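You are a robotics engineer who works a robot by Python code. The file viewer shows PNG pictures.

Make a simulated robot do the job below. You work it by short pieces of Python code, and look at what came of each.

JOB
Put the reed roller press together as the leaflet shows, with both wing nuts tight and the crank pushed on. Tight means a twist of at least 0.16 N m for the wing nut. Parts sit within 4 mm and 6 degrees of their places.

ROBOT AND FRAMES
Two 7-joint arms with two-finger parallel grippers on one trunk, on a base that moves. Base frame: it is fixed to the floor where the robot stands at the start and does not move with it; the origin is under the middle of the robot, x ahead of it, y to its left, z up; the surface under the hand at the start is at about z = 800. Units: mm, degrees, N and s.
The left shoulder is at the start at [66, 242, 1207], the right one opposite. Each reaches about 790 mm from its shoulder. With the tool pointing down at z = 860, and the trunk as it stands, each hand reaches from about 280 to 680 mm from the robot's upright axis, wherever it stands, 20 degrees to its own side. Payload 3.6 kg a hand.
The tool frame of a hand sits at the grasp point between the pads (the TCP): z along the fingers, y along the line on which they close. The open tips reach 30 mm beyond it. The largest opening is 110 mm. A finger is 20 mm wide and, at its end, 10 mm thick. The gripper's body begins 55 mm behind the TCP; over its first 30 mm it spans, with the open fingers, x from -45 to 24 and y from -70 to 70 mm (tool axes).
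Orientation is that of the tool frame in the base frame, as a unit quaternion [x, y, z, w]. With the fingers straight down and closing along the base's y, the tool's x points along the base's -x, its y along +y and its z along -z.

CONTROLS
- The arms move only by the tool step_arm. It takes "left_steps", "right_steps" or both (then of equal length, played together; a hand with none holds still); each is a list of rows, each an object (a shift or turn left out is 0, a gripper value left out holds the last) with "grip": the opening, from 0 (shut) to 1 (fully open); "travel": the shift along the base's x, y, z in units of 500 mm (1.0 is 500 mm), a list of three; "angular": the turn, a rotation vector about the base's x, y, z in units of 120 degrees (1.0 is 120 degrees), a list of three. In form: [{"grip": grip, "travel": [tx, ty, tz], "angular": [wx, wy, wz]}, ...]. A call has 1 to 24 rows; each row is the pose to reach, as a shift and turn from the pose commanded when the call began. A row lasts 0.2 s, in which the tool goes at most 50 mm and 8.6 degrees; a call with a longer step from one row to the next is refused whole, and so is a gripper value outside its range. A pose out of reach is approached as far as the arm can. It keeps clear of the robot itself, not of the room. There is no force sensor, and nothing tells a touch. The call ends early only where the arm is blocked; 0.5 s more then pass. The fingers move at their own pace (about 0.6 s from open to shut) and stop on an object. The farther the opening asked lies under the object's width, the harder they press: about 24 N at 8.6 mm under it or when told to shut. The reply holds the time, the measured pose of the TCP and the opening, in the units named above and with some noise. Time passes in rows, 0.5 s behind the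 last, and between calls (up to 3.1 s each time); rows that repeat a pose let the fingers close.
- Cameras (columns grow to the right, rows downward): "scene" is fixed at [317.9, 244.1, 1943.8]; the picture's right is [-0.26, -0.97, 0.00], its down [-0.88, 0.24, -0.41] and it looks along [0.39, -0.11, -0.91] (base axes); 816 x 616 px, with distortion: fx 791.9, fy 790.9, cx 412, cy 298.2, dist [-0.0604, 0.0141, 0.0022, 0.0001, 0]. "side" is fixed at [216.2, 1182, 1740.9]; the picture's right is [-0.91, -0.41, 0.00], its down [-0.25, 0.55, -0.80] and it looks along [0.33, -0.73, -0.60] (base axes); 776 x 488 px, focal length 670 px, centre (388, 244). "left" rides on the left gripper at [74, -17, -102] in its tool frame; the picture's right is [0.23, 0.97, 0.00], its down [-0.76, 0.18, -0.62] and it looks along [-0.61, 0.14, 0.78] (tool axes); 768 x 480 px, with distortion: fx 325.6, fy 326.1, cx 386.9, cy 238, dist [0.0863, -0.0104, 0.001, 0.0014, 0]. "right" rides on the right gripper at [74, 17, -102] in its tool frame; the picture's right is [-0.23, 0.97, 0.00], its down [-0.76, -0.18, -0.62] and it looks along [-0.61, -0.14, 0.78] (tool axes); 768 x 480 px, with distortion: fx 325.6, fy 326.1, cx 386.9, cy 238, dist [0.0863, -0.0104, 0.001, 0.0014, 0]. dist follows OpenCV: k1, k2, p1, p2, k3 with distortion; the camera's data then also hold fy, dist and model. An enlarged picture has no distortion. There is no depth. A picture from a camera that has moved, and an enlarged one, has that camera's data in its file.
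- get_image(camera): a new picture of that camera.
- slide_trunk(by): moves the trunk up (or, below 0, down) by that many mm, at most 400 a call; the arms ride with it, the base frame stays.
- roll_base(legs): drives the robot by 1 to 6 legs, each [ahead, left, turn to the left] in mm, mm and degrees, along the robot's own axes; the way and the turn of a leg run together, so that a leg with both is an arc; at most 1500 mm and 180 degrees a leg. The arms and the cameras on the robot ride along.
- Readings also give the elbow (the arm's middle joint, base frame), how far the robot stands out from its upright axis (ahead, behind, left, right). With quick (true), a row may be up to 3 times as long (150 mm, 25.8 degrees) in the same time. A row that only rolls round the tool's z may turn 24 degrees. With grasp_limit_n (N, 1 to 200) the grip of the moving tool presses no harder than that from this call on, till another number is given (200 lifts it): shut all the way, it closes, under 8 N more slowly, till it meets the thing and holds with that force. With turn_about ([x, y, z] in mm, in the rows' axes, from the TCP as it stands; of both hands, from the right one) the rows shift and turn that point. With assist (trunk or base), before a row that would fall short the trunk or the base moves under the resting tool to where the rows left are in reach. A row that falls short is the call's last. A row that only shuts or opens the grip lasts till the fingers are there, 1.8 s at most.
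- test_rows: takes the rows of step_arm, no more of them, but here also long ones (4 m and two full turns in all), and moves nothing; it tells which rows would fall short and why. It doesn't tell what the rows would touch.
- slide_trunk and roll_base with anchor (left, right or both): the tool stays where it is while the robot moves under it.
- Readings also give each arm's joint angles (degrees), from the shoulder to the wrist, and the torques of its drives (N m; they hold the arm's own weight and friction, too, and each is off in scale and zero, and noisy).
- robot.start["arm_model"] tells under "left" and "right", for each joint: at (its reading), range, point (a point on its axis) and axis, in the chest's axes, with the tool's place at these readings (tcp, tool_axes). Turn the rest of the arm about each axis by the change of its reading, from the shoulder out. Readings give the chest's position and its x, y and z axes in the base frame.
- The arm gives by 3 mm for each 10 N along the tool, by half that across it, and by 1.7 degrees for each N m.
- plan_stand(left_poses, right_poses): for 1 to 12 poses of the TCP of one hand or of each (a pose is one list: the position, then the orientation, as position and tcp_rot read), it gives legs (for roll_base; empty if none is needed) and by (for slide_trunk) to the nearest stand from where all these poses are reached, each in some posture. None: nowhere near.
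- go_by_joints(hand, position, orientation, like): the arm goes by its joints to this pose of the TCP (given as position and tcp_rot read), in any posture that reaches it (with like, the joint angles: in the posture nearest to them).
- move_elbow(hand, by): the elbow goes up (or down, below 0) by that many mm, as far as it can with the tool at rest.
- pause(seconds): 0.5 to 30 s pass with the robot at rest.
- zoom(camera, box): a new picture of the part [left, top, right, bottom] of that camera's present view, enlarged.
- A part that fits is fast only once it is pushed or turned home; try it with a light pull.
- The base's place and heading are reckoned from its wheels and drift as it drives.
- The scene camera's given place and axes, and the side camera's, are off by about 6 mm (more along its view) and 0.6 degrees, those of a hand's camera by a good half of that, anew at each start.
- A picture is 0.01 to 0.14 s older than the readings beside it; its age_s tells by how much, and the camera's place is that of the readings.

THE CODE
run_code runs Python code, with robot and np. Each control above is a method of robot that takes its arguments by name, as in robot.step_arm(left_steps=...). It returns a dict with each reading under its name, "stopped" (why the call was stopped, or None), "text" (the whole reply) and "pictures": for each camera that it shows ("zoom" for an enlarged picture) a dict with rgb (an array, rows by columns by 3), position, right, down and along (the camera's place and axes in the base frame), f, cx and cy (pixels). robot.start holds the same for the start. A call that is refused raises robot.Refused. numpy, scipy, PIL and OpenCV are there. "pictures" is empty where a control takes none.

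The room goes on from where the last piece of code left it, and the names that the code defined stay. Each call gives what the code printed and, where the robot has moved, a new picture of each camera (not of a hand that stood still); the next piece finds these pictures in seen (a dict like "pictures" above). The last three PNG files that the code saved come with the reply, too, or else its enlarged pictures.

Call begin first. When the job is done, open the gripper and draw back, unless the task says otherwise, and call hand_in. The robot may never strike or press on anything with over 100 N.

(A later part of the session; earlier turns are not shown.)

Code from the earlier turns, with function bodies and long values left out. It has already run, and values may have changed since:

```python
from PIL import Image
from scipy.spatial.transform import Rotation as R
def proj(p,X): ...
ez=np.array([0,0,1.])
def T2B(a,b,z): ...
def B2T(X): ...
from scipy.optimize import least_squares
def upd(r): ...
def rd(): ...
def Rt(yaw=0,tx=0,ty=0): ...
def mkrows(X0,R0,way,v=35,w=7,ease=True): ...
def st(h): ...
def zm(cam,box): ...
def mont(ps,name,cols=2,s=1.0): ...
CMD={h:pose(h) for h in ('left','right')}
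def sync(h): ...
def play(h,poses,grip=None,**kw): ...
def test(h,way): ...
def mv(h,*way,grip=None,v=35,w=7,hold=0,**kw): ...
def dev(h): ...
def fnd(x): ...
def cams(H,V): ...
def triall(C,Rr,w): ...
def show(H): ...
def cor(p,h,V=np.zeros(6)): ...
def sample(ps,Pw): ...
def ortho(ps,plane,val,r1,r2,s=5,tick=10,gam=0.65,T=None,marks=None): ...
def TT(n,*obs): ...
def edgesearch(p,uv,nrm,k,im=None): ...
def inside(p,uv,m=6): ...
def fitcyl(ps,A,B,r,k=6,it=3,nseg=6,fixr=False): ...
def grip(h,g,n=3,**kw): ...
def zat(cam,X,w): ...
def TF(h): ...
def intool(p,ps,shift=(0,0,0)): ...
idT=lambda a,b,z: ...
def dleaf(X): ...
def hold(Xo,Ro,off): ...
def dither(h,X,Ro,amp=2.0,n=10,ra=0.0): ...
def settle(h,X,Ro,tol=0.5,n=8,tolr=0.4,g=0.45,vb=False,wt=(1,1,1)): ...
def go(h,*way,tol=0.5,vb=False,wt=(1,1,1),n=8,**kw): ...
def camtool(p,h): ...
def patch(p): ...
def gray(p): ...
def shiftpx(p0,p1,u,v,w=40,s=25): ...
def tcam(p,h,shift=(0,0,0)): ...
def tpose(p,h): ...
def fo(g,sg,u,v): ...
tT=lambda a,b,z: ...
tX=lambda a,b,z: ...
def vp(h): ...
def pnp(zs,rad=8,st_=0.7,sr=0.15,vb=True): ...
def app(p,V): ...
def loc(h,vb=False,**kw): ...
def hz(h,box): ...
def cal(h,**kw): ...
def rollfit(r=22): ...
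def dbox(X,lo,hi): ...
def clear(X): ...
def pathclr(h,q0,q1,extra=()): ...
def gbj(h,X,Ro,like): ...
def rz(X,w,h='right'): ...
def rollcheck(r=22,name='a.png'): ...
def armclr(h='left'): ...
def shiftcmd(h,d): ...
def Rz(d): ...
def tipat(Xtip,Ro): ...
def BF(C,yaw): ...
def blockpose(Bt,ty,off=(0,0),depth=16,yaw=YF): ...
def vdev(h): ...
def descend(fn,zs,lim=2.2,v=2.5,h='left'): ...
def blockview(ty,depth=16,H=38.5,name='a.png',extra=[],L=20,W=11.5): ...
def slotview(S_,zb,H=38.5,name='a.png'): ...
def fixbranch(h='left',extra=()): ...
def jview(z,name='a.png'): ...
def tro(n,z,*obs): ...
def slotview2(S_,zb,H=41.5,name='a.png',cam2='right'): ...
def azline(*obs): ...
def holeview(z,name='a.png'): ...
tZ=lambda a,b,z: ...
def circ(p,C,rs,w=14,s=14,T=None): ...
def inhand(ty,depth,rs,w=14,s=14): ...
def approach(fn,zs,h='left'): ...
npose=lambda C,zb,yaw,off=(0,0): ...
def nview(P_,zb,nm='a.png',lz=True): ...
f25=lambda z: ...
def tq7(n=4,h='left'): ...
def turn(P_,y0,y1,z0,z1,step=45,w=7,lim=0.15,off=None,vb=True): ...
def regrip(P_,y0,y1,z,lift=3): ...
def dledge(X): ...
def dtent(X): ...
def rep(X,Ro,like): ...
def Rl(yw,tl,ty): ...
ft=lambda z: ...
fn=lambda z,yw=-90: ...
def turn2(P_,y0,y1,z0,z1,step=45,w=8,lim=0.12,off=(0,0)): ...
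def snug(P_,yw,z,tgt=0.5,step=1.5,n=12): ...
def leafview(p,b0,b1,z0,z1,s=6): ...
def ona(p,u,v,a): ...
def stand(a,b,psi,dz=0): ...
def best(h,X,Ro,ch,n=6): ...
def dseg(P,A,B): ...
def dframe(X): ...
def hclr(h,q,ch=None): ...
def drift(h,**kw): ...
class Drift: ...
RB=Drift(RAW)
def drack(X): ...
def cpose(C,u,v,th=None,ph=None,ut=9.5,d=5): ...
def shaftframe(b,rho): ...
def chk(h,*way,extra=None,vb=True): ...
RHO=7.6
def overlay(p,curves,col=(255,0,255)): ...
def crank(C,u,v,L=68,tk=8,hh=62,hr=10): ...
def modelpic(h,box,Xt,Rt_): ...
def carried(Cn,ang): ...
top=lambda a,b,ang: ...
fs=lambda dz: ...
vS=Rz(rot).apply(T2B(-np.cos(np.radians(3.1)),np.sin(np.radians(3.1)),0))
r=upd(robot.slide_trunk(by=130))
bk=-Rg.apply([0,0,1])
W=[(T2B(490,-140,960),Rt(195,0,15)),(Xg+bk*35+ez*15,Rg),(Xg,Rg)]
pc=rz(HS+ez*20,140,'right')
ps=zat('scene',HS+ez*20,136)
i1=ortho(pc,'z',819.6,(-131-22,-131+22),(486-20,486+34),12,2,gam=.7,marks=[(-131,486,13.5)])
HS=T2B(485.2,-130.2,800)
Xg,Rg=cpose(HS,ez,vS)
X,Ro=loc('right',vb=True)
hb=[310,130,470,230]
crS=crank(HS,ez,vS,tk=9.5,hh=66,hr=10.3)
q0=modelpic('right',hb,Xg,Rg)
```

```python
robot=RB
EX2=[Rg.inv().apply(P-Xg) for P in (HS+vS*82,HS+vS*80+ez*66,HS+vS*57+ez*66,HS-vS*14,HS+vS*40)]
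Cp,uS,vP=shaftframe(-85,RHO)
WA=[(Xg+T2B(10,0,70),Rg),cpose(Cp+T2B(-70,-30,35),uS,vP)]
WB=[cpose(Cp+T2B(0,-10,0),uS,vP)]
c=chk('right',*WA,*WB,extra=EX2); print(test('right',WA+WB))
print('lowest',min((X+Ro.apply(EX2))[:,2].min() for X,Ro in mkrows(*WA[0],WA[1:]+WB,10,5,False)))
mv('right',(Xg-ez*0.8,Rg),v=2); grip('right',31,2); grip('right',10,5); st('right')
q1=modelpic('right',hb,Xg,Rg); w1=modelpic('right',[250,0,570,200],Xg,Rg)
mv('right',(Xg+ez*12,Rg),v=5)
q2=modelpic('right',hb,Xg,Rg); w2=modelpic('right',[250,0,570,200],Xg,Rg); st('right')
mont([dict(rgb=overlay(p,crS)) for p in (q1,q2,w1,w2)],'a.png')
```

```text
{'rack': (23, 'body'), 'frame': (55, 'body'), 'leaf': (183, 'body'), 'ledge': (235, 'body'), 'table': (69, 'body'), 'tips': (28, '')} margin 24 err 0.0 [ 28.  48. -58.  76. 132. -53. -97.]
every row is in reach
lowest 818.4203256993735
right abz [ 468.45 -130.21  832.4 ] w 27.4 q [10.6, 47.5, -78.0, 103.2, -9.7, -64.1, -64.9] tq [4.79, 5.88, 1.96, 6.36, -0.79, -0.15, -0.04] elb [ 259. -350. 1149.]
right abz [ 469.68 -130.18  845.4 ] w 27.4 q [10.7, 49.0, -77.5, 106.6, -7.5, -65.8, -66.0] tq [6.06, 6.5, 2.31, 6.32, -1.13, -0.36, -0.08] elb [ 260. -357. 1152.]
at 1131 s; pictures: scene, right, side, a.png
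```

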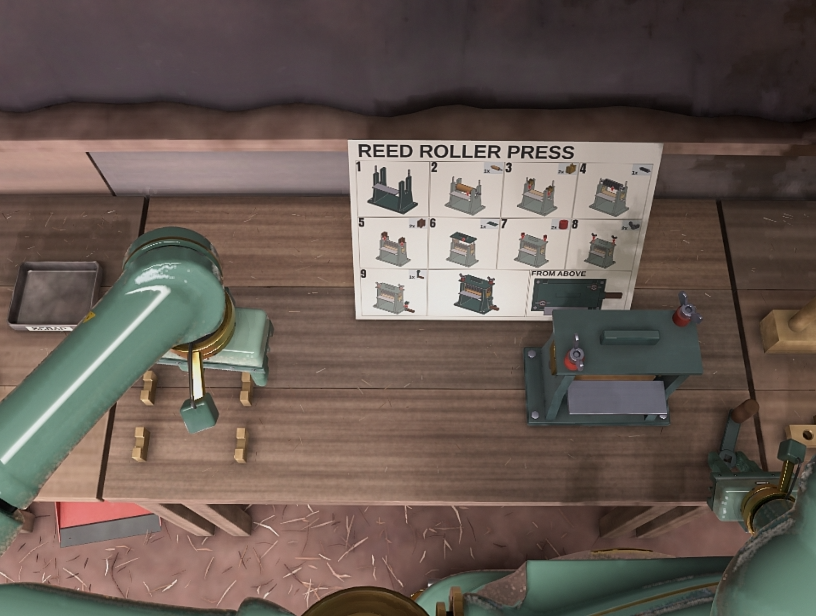

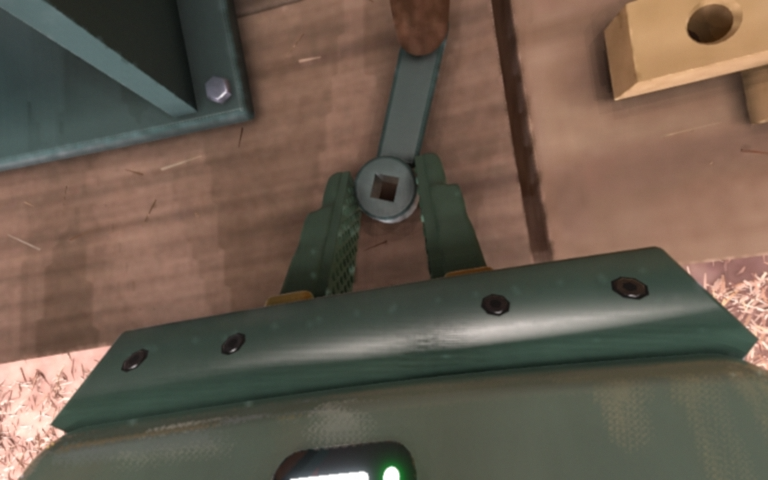

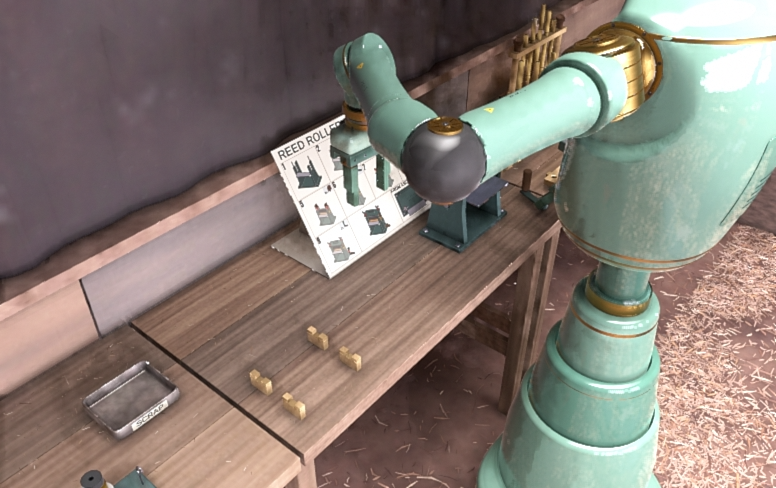

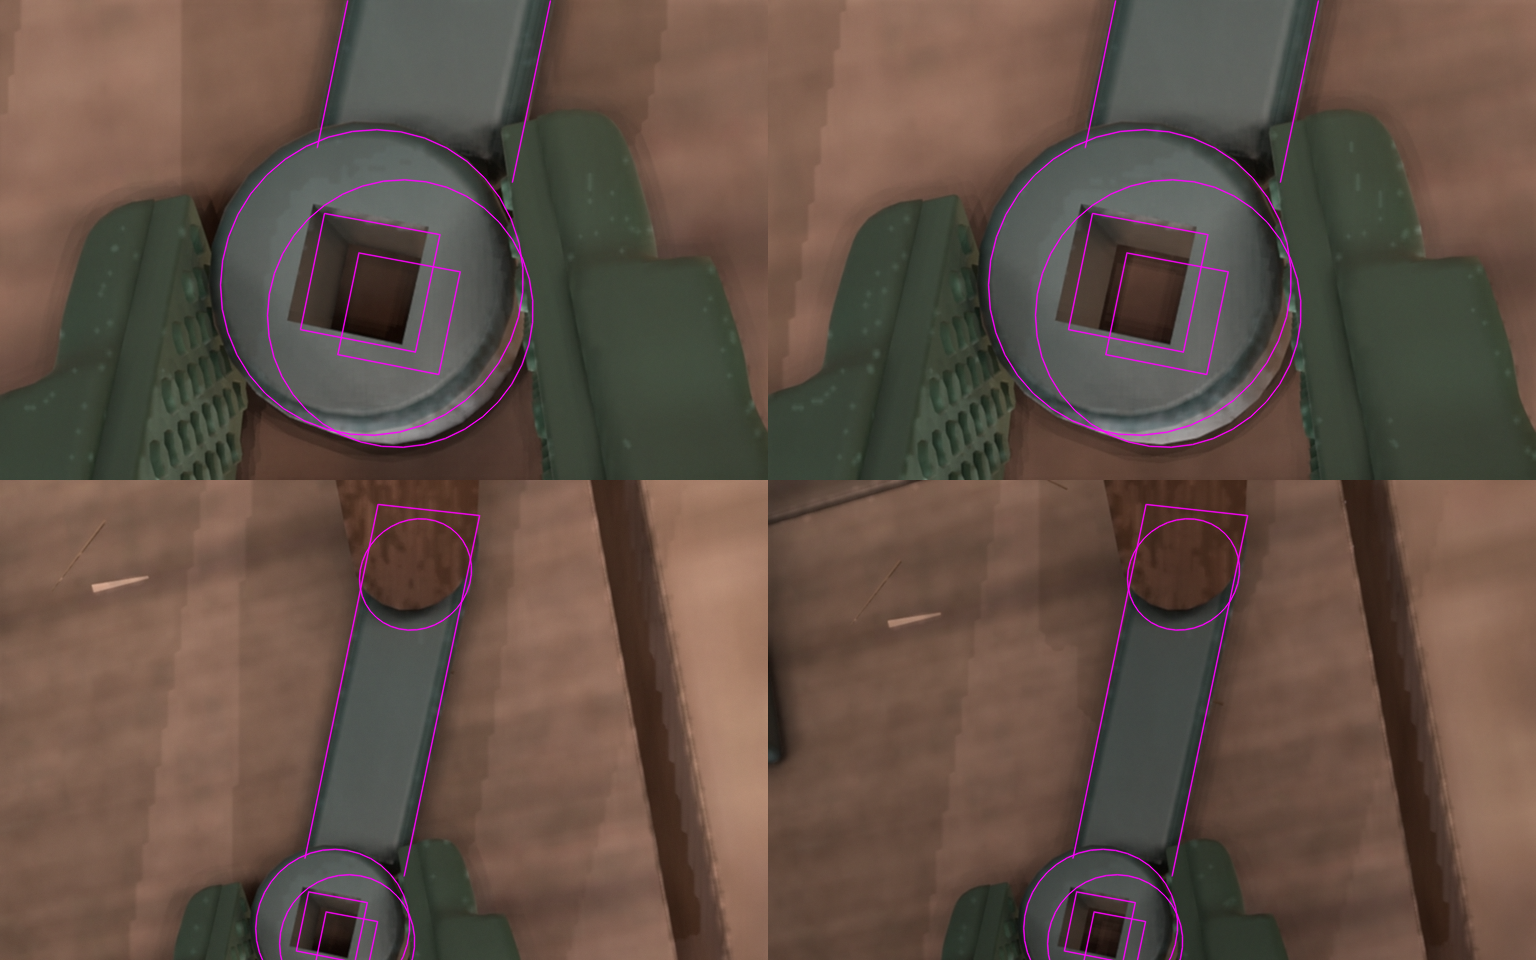

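```python
robot=RB
mv('right',*WA,v=20,w=6); st('right'); print(hclr('right',rd()['right_joint angles']))
WB=[cpose(Cp+T2B(-25,-5,5),uS,vP),cpose(Cp,uS,vP)]
c=chk('right',*WB,extra=EX2)
if c>14: mv('right',*WB,v=10,hold=1)
st('right'); print(hclr('right',rd()['right_joint angles']),dev('right'))
X,Ro=loc('right',vb=True); print(B2T(X-CMD['right'][0]),B2T(np.degrees((Ro*CMD['right'][1].inv()).as_rotvec())))
q3=modelpic('right',hb,Xg,Rg); w3=modelpic('right',[250,0,570,200],Xg,Rg)
mont([dict(rgb=overlay(p,crS)) for p in (q3,w3)],'a.png')
```

```text
right abz [ 527.88 -146.34  948.7 ] w 27.4 q [20.3, 63.6, -59.2, 96.3, 133.3, -42.2, -100.1] tq [10.13, 11.33, 4.65, 4.74, 0.26, 0.23, -0.01] elb [ 283. -405. 1230.]
{'rack': (82, 'body'), 'frame': (113, 'body'), 'leaf': (258, 'body'), 'ledge': (305, 'body'), 'table': (127, 'cam')}
{'rack': (31, 'body'), 'frame': (77, 'body'), 'leaf': (176, 'body'), 'ledge': (235, 'body'), 'table': (93, 'cam'), 'tips': (18, '')} margin 32 err 0.0 [ 30.  48. -62.  77. 132. -50. -98.]
right abz [ 598.89 -119.    913.7 ] w 27.4 q [30.1, 48.6, -61.9, 77.1, 132.7, -49.9, -97.9] tq [12.79, 7.95, 5.07, 4.63, 0.49, 0.37, -0.08] elb [ 338. -355. 1187.]
{'rack': (31, 'body'), 'frame': (78, 'body'), 'leaf': (179, 'body'), 'ledge': (236, 'body'), 'table': (93, 'cam')} (array([-0.09, -1.54,  0.17]), array([ 0.32,  0.21, -0.21]))
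loc right 12 [-0.51 -0.32  0.09] [ 0.07 -0.14 -0.  ]
[-0.96  0.18  0.13] [ 0.19  0.29 -0.16]
at 1140 s; pictures: scene, right, side, a.png
```

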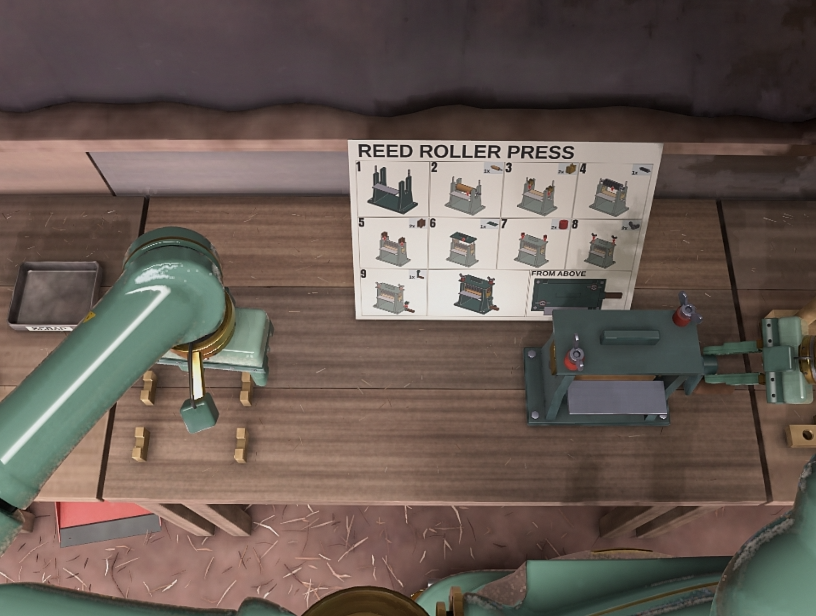

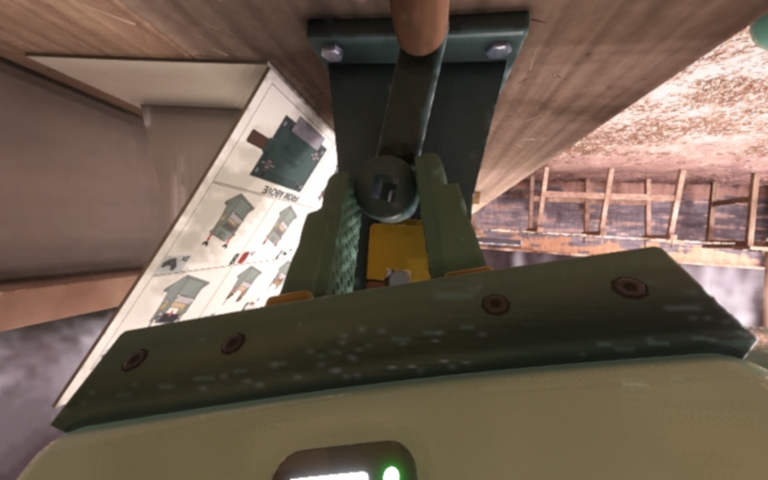

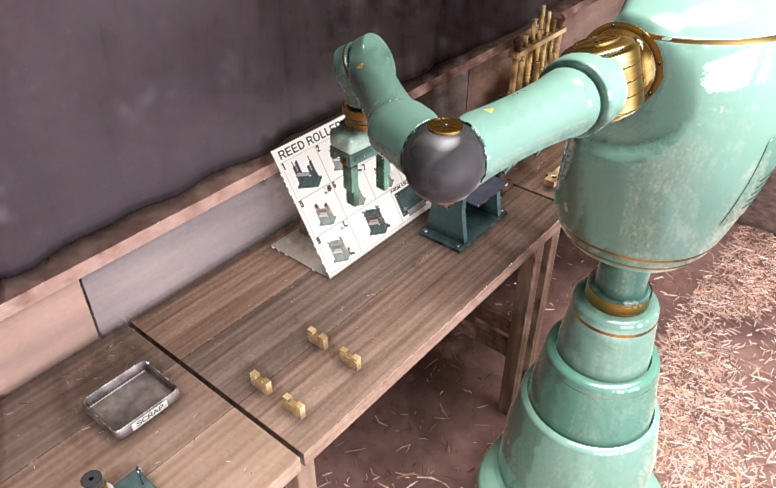

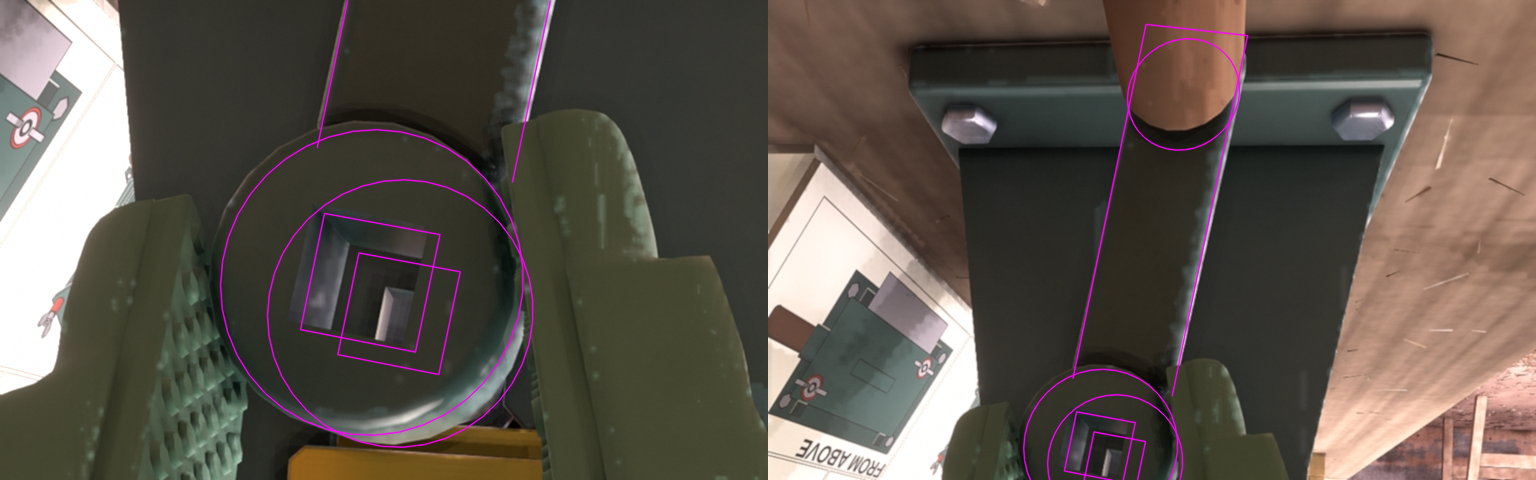

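```python
robot=RB
def sqc(C,u,v,s): 
    w=np.cross(u,v); return [C+v*i*s+w*j*s for i,j in((1,1),(1,-1),(-1,-1),(-1,1))]
obs=np.array([(313,204),(428,227),(403,345),(287,320),(349,245)],float)
print([np.round(proj(q2,P)) for P in sqc(HS+ez*19.7,ez,vS,5.22)])
def mk(x):
    v=Rz(x[3]).apply(vS); return HS+T2B(*x[:3]),ez,v
def rs(x,order):
    C,u,v=mk(x); o=sqc(C+u*19.7,u,v,5.22); i=sqc(C,u,v,5.22); P=[o[k] for k in order]+[i[order[0]]]
    return np.r_[(np.array([proj(q2,p) for p in P])-obs).ravel(),x[2]*1.0]
order=[int(np.argmin([np.linalg.norm(proj(q2,P)-o) for P in sqc(HS+ez*19.7,ez,vS,5.22)])) for o in obs[:4]]
s=least_squares(rs,np.zeros(4),args=(order,)); print(order,s.x,s.fun.round(1))
Ch,uh,vh=mk(s.x); Ct,ut_,vt_=Rg.inv().apply(Ch-Xg),Rg.inv().apply(uh),Rg.inv().apply(vh)
def cp2(C,u,v):
    Ro=R.from_matrix(np.c_[u,v,np.cross(u,v)]@np.c_[ut_,vt_,np.cross(ut_,vt_)].T); return C-Ro.apply(Ct),Ro
fi=lambda b,rho=RHO: cp2(*shaftframe(b,rho))
def shaftcurves():
    C,u,v=shaftframe(-64.8,RHO); C2=shaftframe(-67,RHO)[0]; a=sqc(C,u,v,5.0); b=sqc(C2,u,v,3.6); return [a+a[:1],b+b[:1]]
def holeview(name='a.png',box=[345,160,425,210]):
    X,Ro=CMD['right']; p=modelpic('right',box,X,Ro); C,u,v=X+Ro.apply(Ct),Ro.apply(ut_),Ro.apply(vt_)
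    raw=(255*(p['rgb']/255.)**0.55).astype(np.uint8); p['rgb']=raw; i=sqc(C,u,v,5.22); o=sqc(C+u*19.7,u,v,5.22)
    im=overlay(p,[i+i[:1],o+o[:1]]); im=overlay(dict(p,rgb=im),shaftcurves(),(0,255,0))
    Image.fromarray(np.hstack([raw,im])).save(name); return p
shiftcmd('right',(-0.5,0,0))
mv('right',fi(-78),v=3); mv('right',fi(-71),v=2.5,hold=1); print(dev('right'),vdev('right'),rd()['right_joint torques'])
ph=holeview(); print([proj(ph,P).round() for P in shaftcurves()[0][:4]])
```

```text
[array([325., 214.]), array([439., 235.]), array([415., 352.]), array([301., 329.])]
[0, 1, 2, 3] [ 0.73  0.81  1.15 -0.81] [ 0.3  0.5  0.2  0.2 -0.9 -0.7  0.7  0.3 -0.2 -0.3  1.2]
(array([ 0.08, -0.46,  1.42]), array([ 0.2 ,  0.12, -0.1 ])) [ 0.18 -0.09  0.22] [13.88, 8.43, 4.57, 5.34, 0.34, 0.44, -0.03]
[array([383., 231.]), array([569., 268.]), array([526., 456.]), array([342., 417.])]
at 1143 s; pictures: scene, right, side, a.png
```

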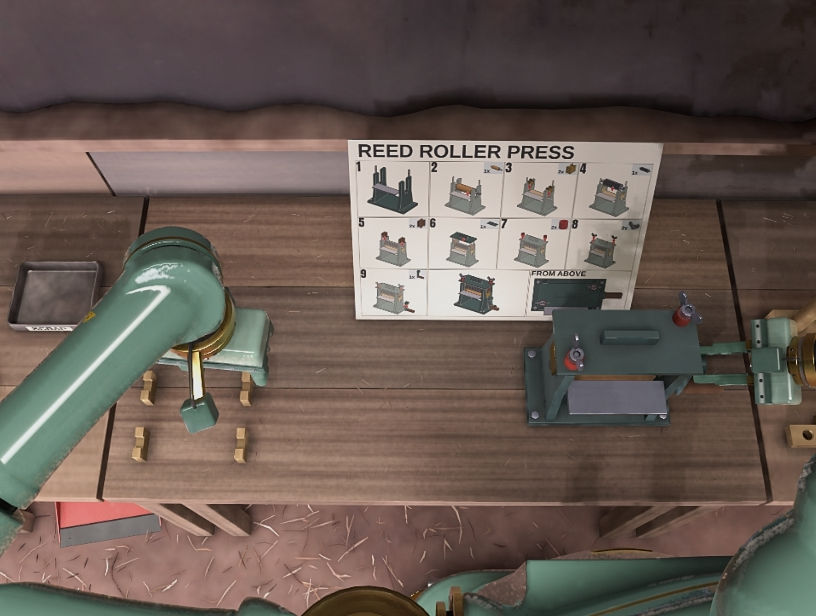

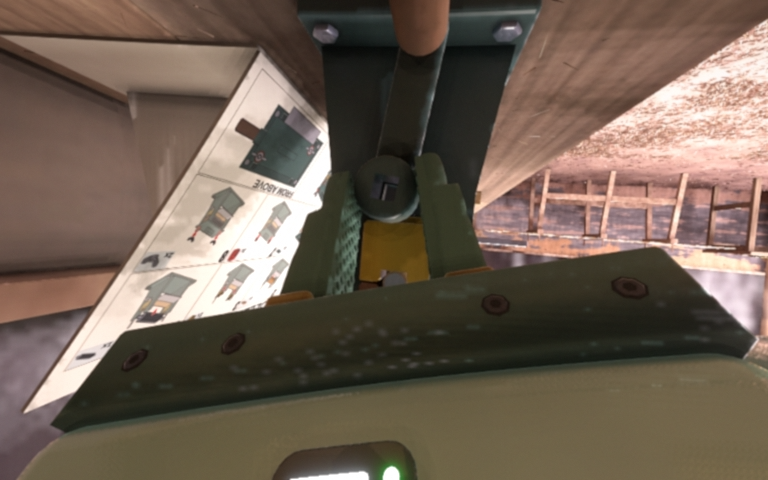

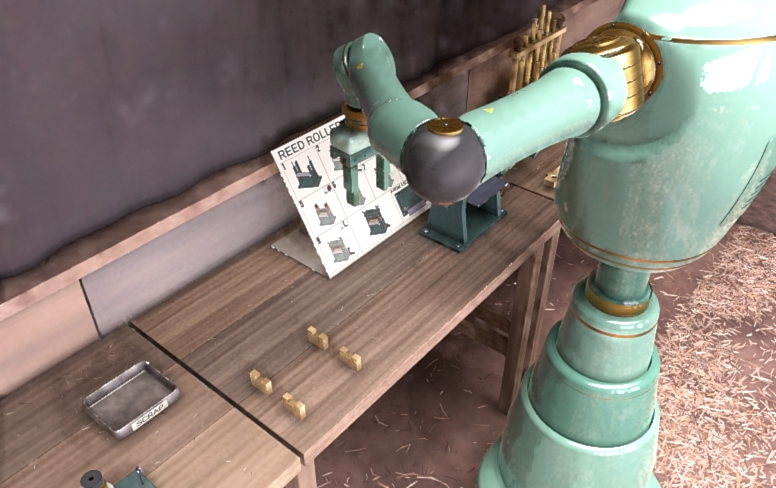

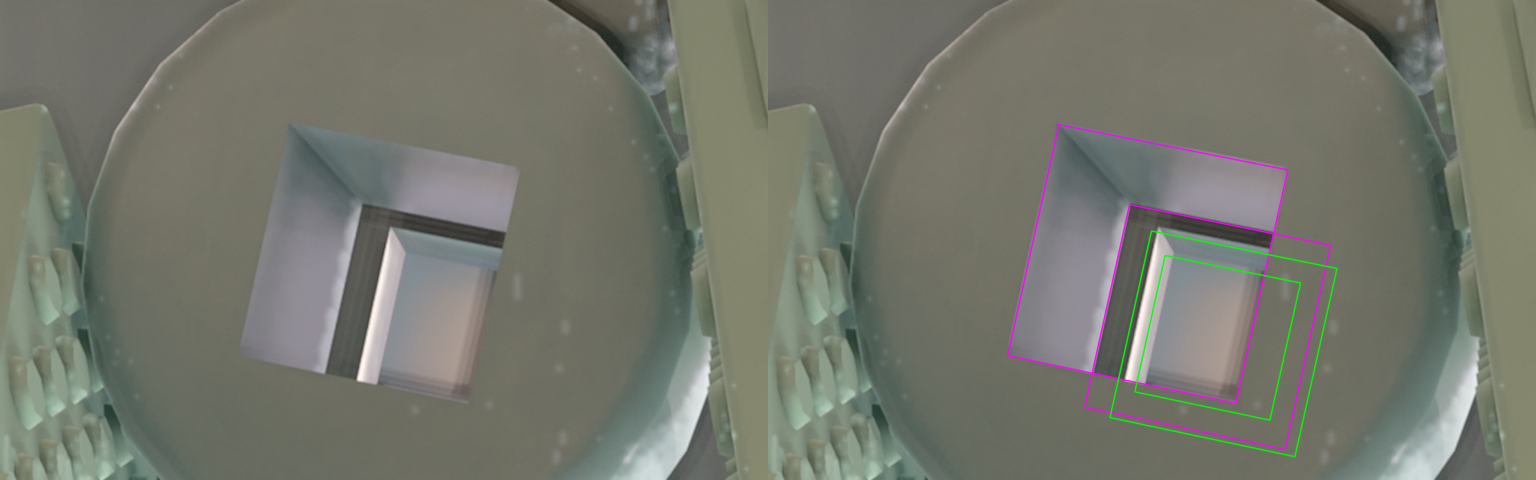

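```python
robot=RB
shiftcmd('right',(0.4,0,0.3))
def pushin(f,bs,lim=2.5,v=1.5):
    for b in bs:
        play('right',mkrows(*CMD['right'],[f(b)],v,5)+[f(b)]); d=vdev('right'); d2,do=dev('right'); print(b,d,d2,do,rd()['right_joint torques'])
        if -(d[1]+d2[1])/2>lim: print('HELD UP'); return b,True
    return b,False
bb,held=pushin(fi,[-68,-66,-64,-62,-59])
ph=holeview()
```

```text
-68 [-0.49  0.78  0.11] [0.62 0.21 0.32] [ 0.2   0.12 -0.1 ] [13.38, 7.89, 4.83, 5.09, 0.4, 0.29, -0.05]
-66 [-1.06  0.81 -1.06] [-1.8  -0.58  0.82] [ 0.2   0.12 -0.1 ] [13.29, 7.76, 4.81, 5.1, 0.37, 0.3, -0.03]
-64 [ 0.16  0.35 -0.54] [ 0.66 -0.97  1.12] [ 0.2   0.12 -0.1 ] [13.8, 7.37, 4.72, 5.28, 0.35, 0.39, -0.03]
-62 [ 0.1  -0.14  0.34] [-0.67 -0.43  1.02] [ 0.16  0.09 -0.03] [12.43, 7.72, 4.83, 4.83, 0.47, 0.18, -0.09]
-59 [-1.37 -0.3  -0.22] [-0.52 -1.    0.12] [ 0.16  0.09 -0.03] [13.19, 7.36, 4.81, 5.12, 0.43, 0.35, -0.07]
at 1147 s; pictures: scene, right, side, a.png
```

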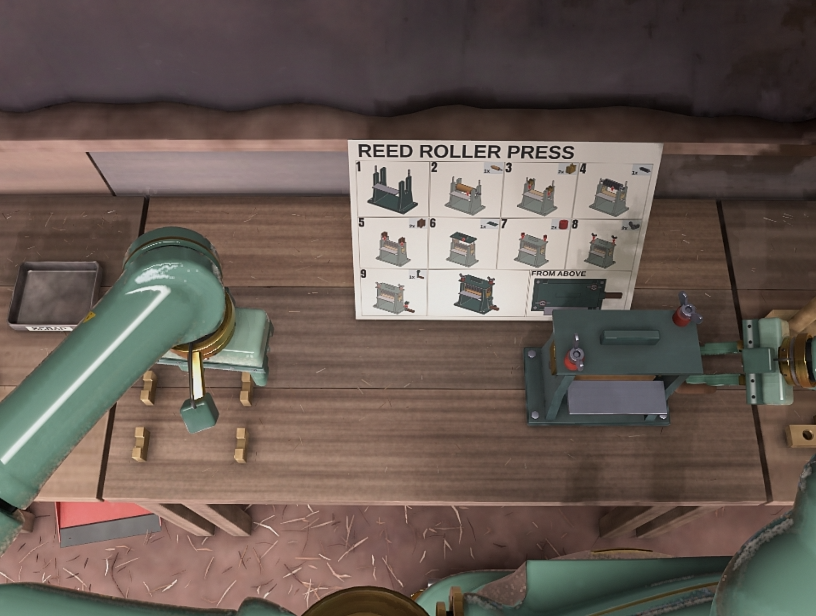

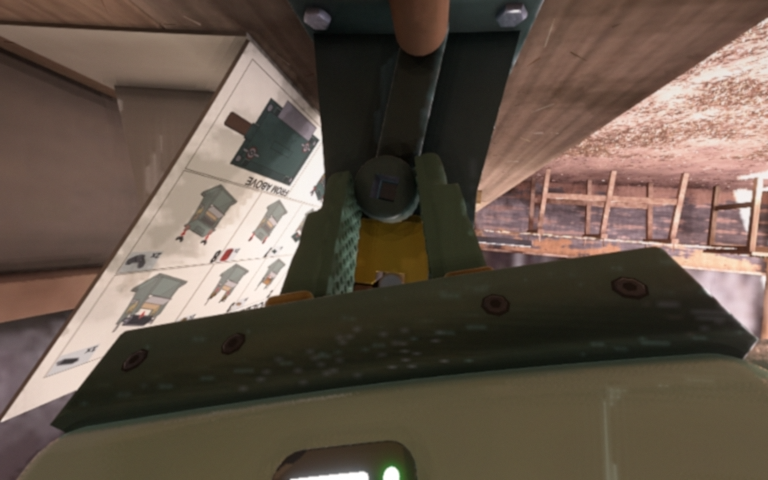

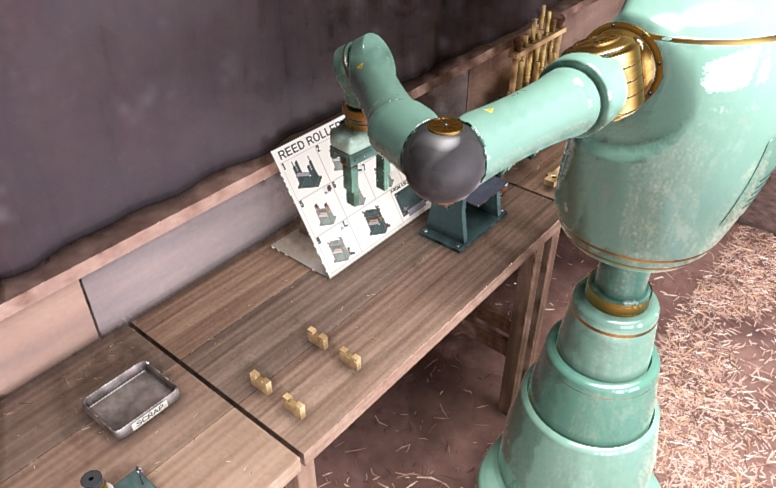

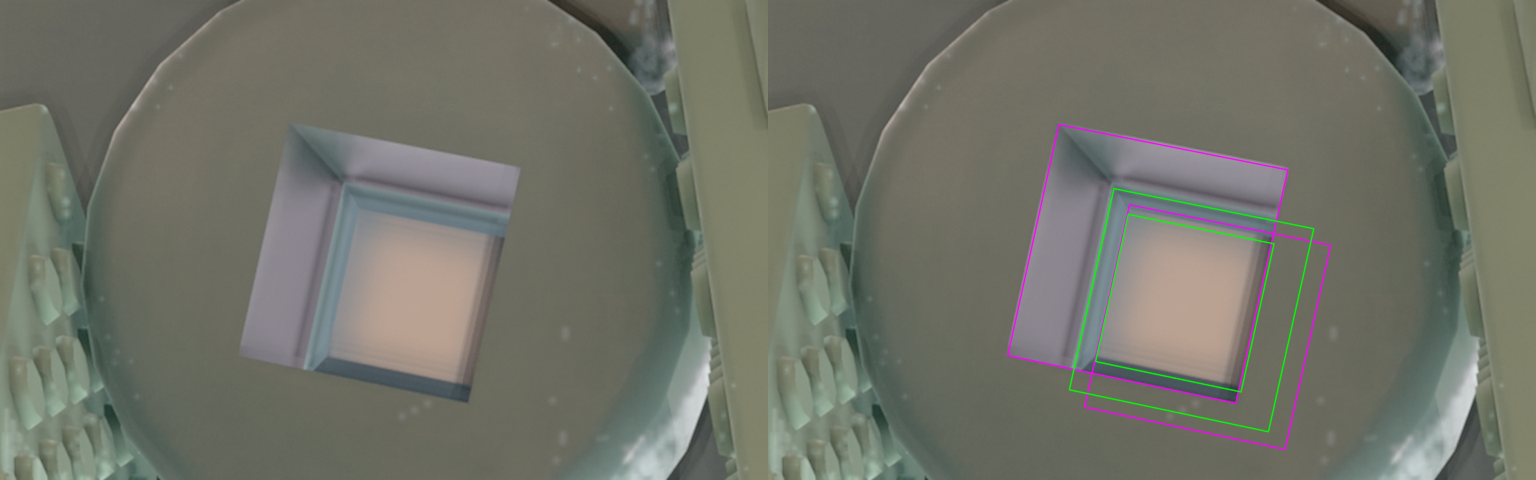

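```python
robot=RB
bb,held=pushin(fi,[-56,-53,-51,-49,-47.5,-46,-44.5,-43],lim=2.3)
ph=holeview()
```

```text
-56 [-0.61 -0.27  0.46] [-0.55 -0.17 -0.08] [ 0.16  0.09 -0.03] [13.75, 6.89, 4.8, 5.16, 0.41, 0.31, -0.06]
-53 [-1.48 -0.22  0.27] [-1.3  -0.47  1.02] [ 0.16  0.09 -0.03] [13.09, 7.15, 4.82, 5.15, 0.38, 0.3, -0.05]
-51 [-2.53  1.19  0.24] [-1.86  0.29  0.82] [ 0.2   0.12 -0.1 ] [12.24, 7.75, 4.79, 5.31, 0.38, 0.23, -0.09]
-49 [-0.85  0.3   1.13] [-1.37 -1.27  0.32] [ 0.16  0.09 -0.03] [13.98, 7.34, 4.81, 5.54, 0.45, 0.36, -0.07]
-47.5 [-1.27 -1.09 -0.42] [-1.4  -3.08  0.12] [ 0.14 -0.05 -0.55] [11.32, 5.6, 4.05, 6.36, 0.52, -0.23, -0.14]
-46 [-1.35 -2.53 -0.46] [-1.53 -4.51  0.12] [ 0.2   0.1  -0.65] [13.05, 2.52, 3.97, 7.57, 0.73, -0.11, -0.1]
HELD UP
at 1153 s; pictures: scene, right, side, a.png
```

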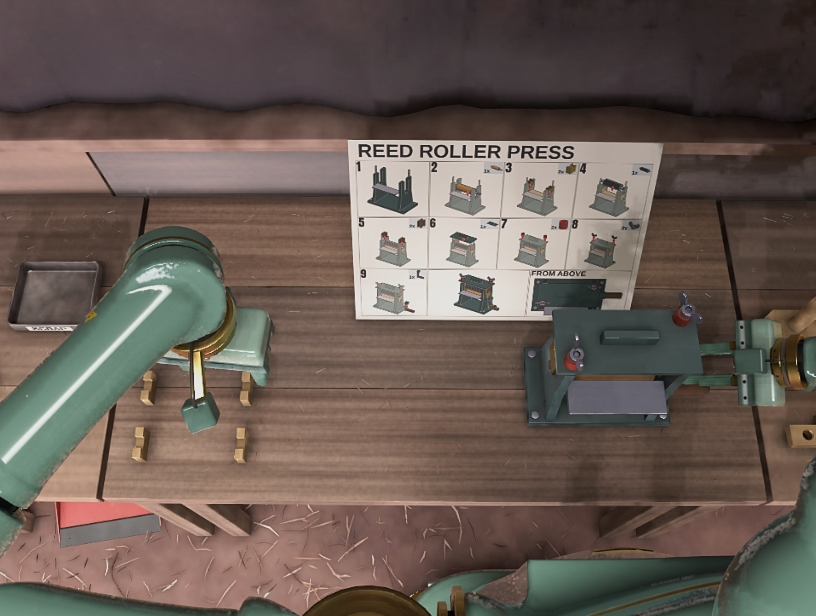

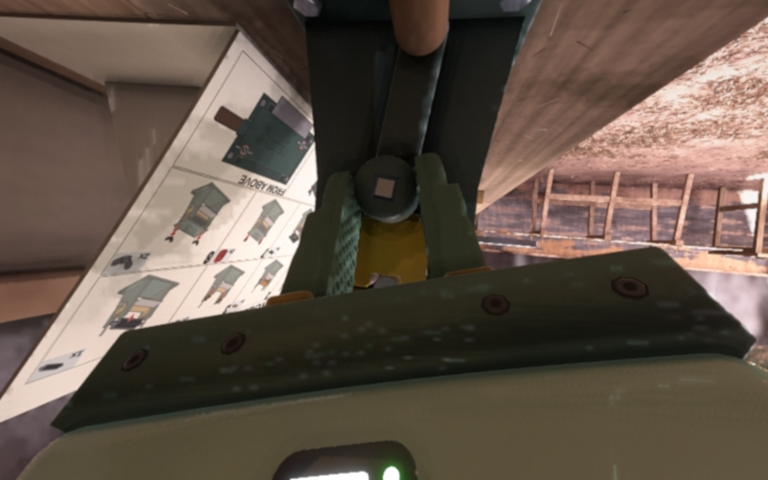

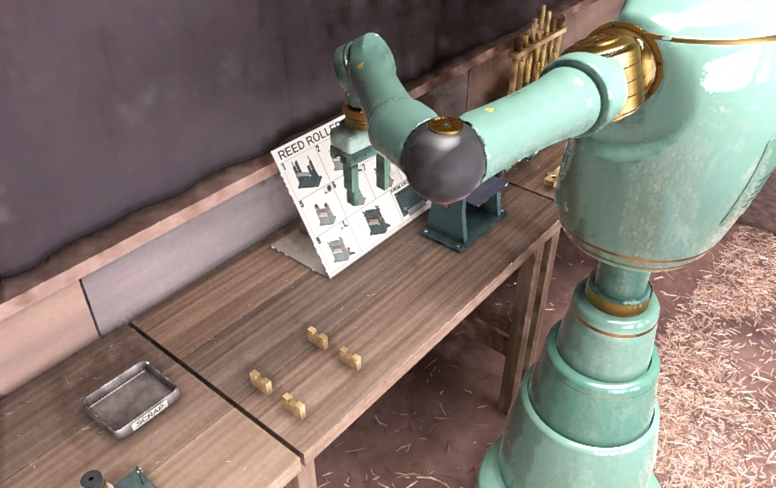

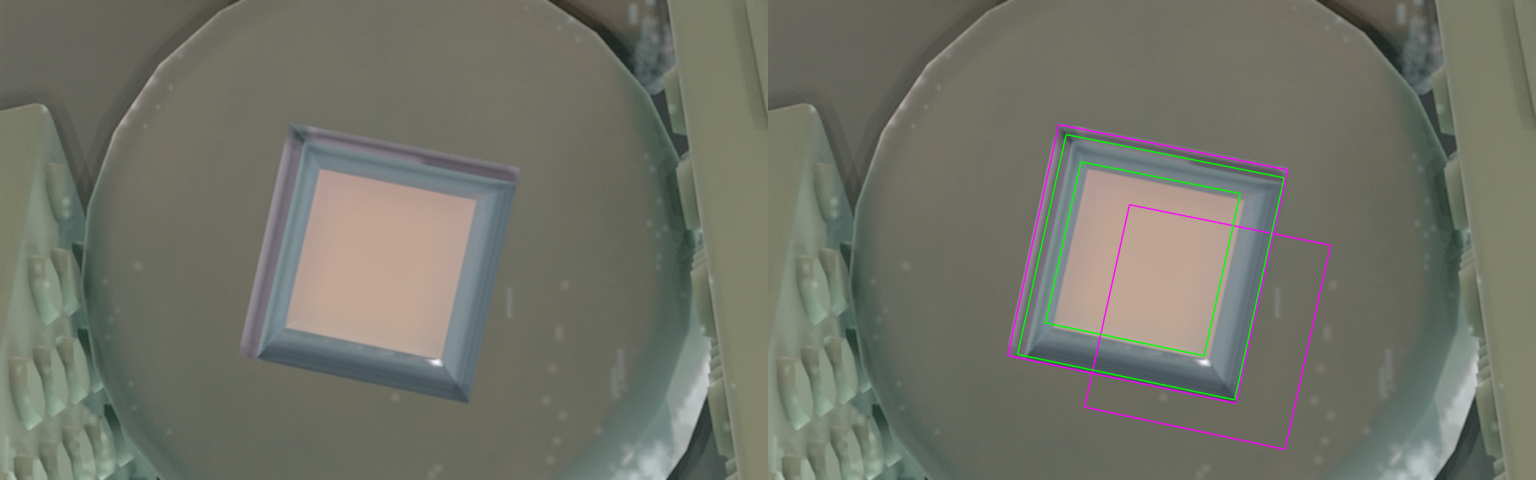

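```python
robot=RB
def hv():
    p=zm('right',[345,160,425,210]); return (255*(p['rgb']/255.)**0.55).astype(np.uint8)[60:460,180:580]
ims=[hv()]
pushin(fi,[-44.5,-43],lim=8); ims.append(hv())
pushin(fi,[-46,-48.5],lim=8); ims.append(hv())
pushin(fi,[-50,-51.5],lim=8); ims.append(hv())
Image.fromarray(np.hstack(ims)).save('a.png')
```

```text
-44.5 [-1.4  -3.61 -0.51] [-1.65 -5.63  0.12] [ 0.14 -0.05 -0.55] [11.57, 2.12, 3.45, 7.81, 0.62, -0.04, -0.08]
-43 [-1.17 -5.17 -0.43] [-1.34 -7.14  0.12] [ 0.1   0.02 -0.34] [12.61, 0.36, 3.66, 8.57, 0.83, 0.28, -0.09]
-46 [-1.66 -2.05  1.09] [-1.   -4.16  0.12] [ 0.12  0.08 -0.22] [12.75, 2.48, 3.73, 7.23, 0.54, 0.28, -0.04]
-48.5 [-1.65  0.37  1.07] [-0.99 -1.66  0.12] [ 0.2   0.12 -0.1 ] [10.67, 6.39, 3.61, 4.68, 0.17, -0.26, -0.08]
-50 [-0.57  1.85  1.64] [-1.22 -0.43  0.12] [ 0.23 -0.02 -0.17] [10.14, 8.51, 3.62, 3.69, -0.04, -0.35, -0.07]
-51.5 [-1.38  2.08  0.73] [-0.4   0.77  0.52] [ 0.19 -0.05 -0.09] [11.67, 9.83, 3.85, 3.4, -0.3, 0.17, -0.01]
at 1158 s; pictures: scene, side, a.png
```

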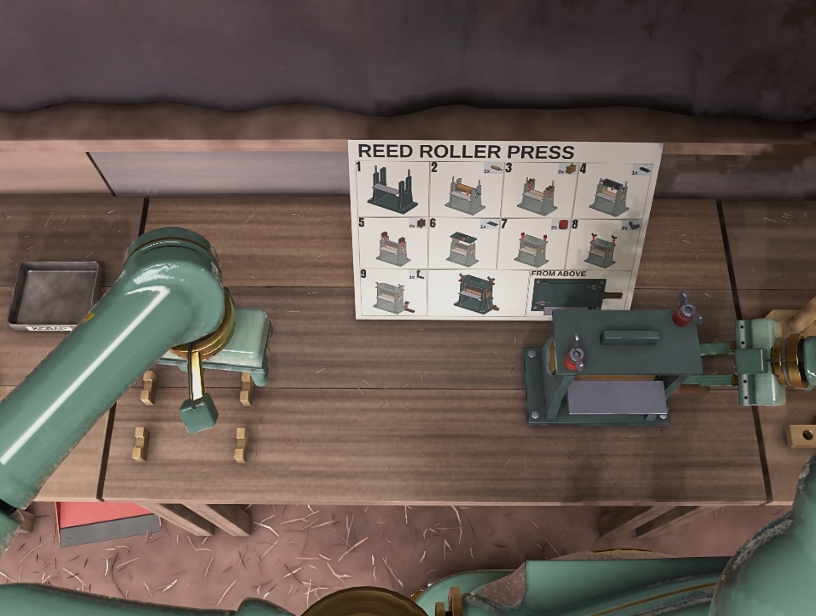

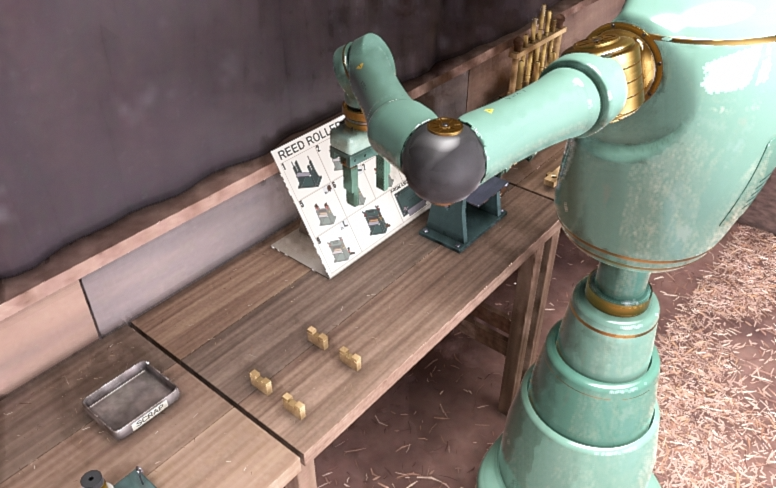

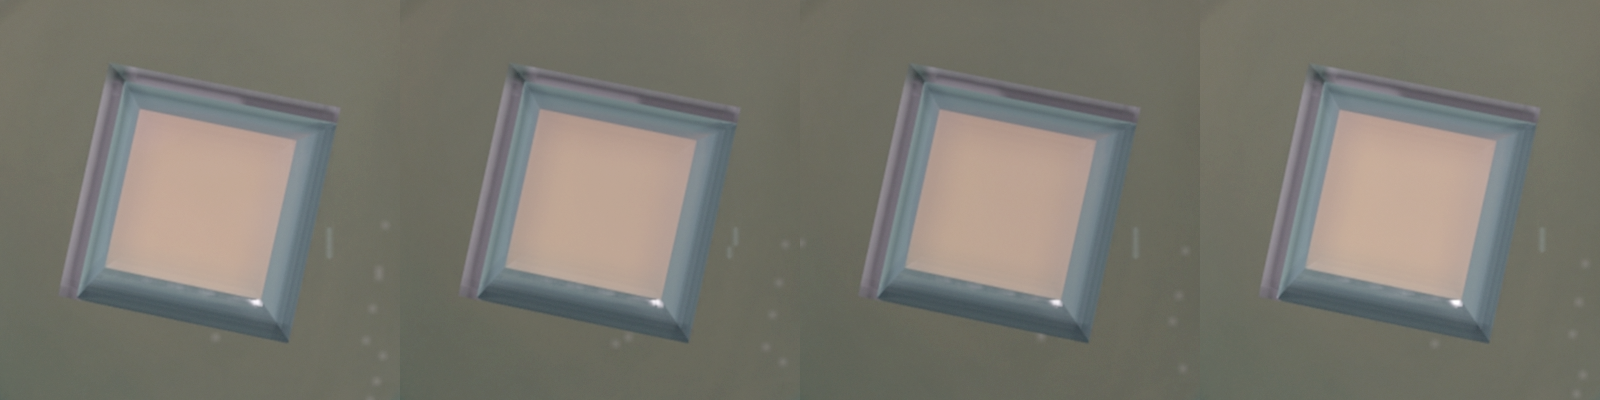

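```python
robot=RB
pushin(fi,[-49,-47],lim=8); pushin(fi,[-49],lim=8)
shiftcmd('right',(-1.0,0,0.4)); CMD['right']=(CMD['right'][0]-T2B(-1.0,0,0.4),CMD['right'][1])
ims=[]
for rho in (5.5,3,0):
    play('right',mkrows(*CMD['right'],[fi(-49,rho)],2,1.0)+[fi(-49,rho)]); print(rho,dev('right'),rd()['right_joint torques'],rd()['right_gripper_width'])
    p=modelpic('right',[250,0,570,200],Xg,Rg); ims.append(dict(rgb=overlay(p,crank(Ch,uh,vh,tk=9.5,hh=66,hr=10.3))))
    if np.linalg.norm(dev('right')[1])>1.3: print('stiff'); break
mont(ims,'a.png')
```

```text
-49 [-2.29 -0.5   0.09] [-0.61 -1.78  0.52] [ 0.41  0.04 -0.22] [11.84, 7.09, 3.73, 4.06, 0.05, -0.22, -0.11]
-47 [-1.56 -1.6  -0.21] [-0.6  -2.33  0.82] [ 0.29  0.07 -0.12] [10.73, 4.0, 3.45, 6.75, 0.39, -0.03, -0.01]
-49 [-1.75  0.4  -0.27] [-0.78 -0.38  0.82] [ 0.24  0.05 -0.31] [10.62, 6.22, 3.77, 4.64, 0.11, -0.2, -0.1]
5.5 (array([-0.98, -0.79,  1.2 ]), array([ 0.38,  0.2 , -0.25])) [11.3, 7.67, 3.89, 4.28, 0.0, 0.19, -0.07] 27.4
3 (array([-0.88, -0.83,  1.24]), array([0.27, 0.16, 0.06])) [11.71, 8.69, 4.46, 3.73, -0.1, 0.44, -0.06] 27.4
0 (array([-2.17, -0.34, -0.33]), array([ 0.29,  0.06, -0.08])) [11.59, 8.29, 4.08, 4.51, -0.02, 0.3, -0.09] 27.4
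at 1164 s; pictures: scene, right, side, a.png
```

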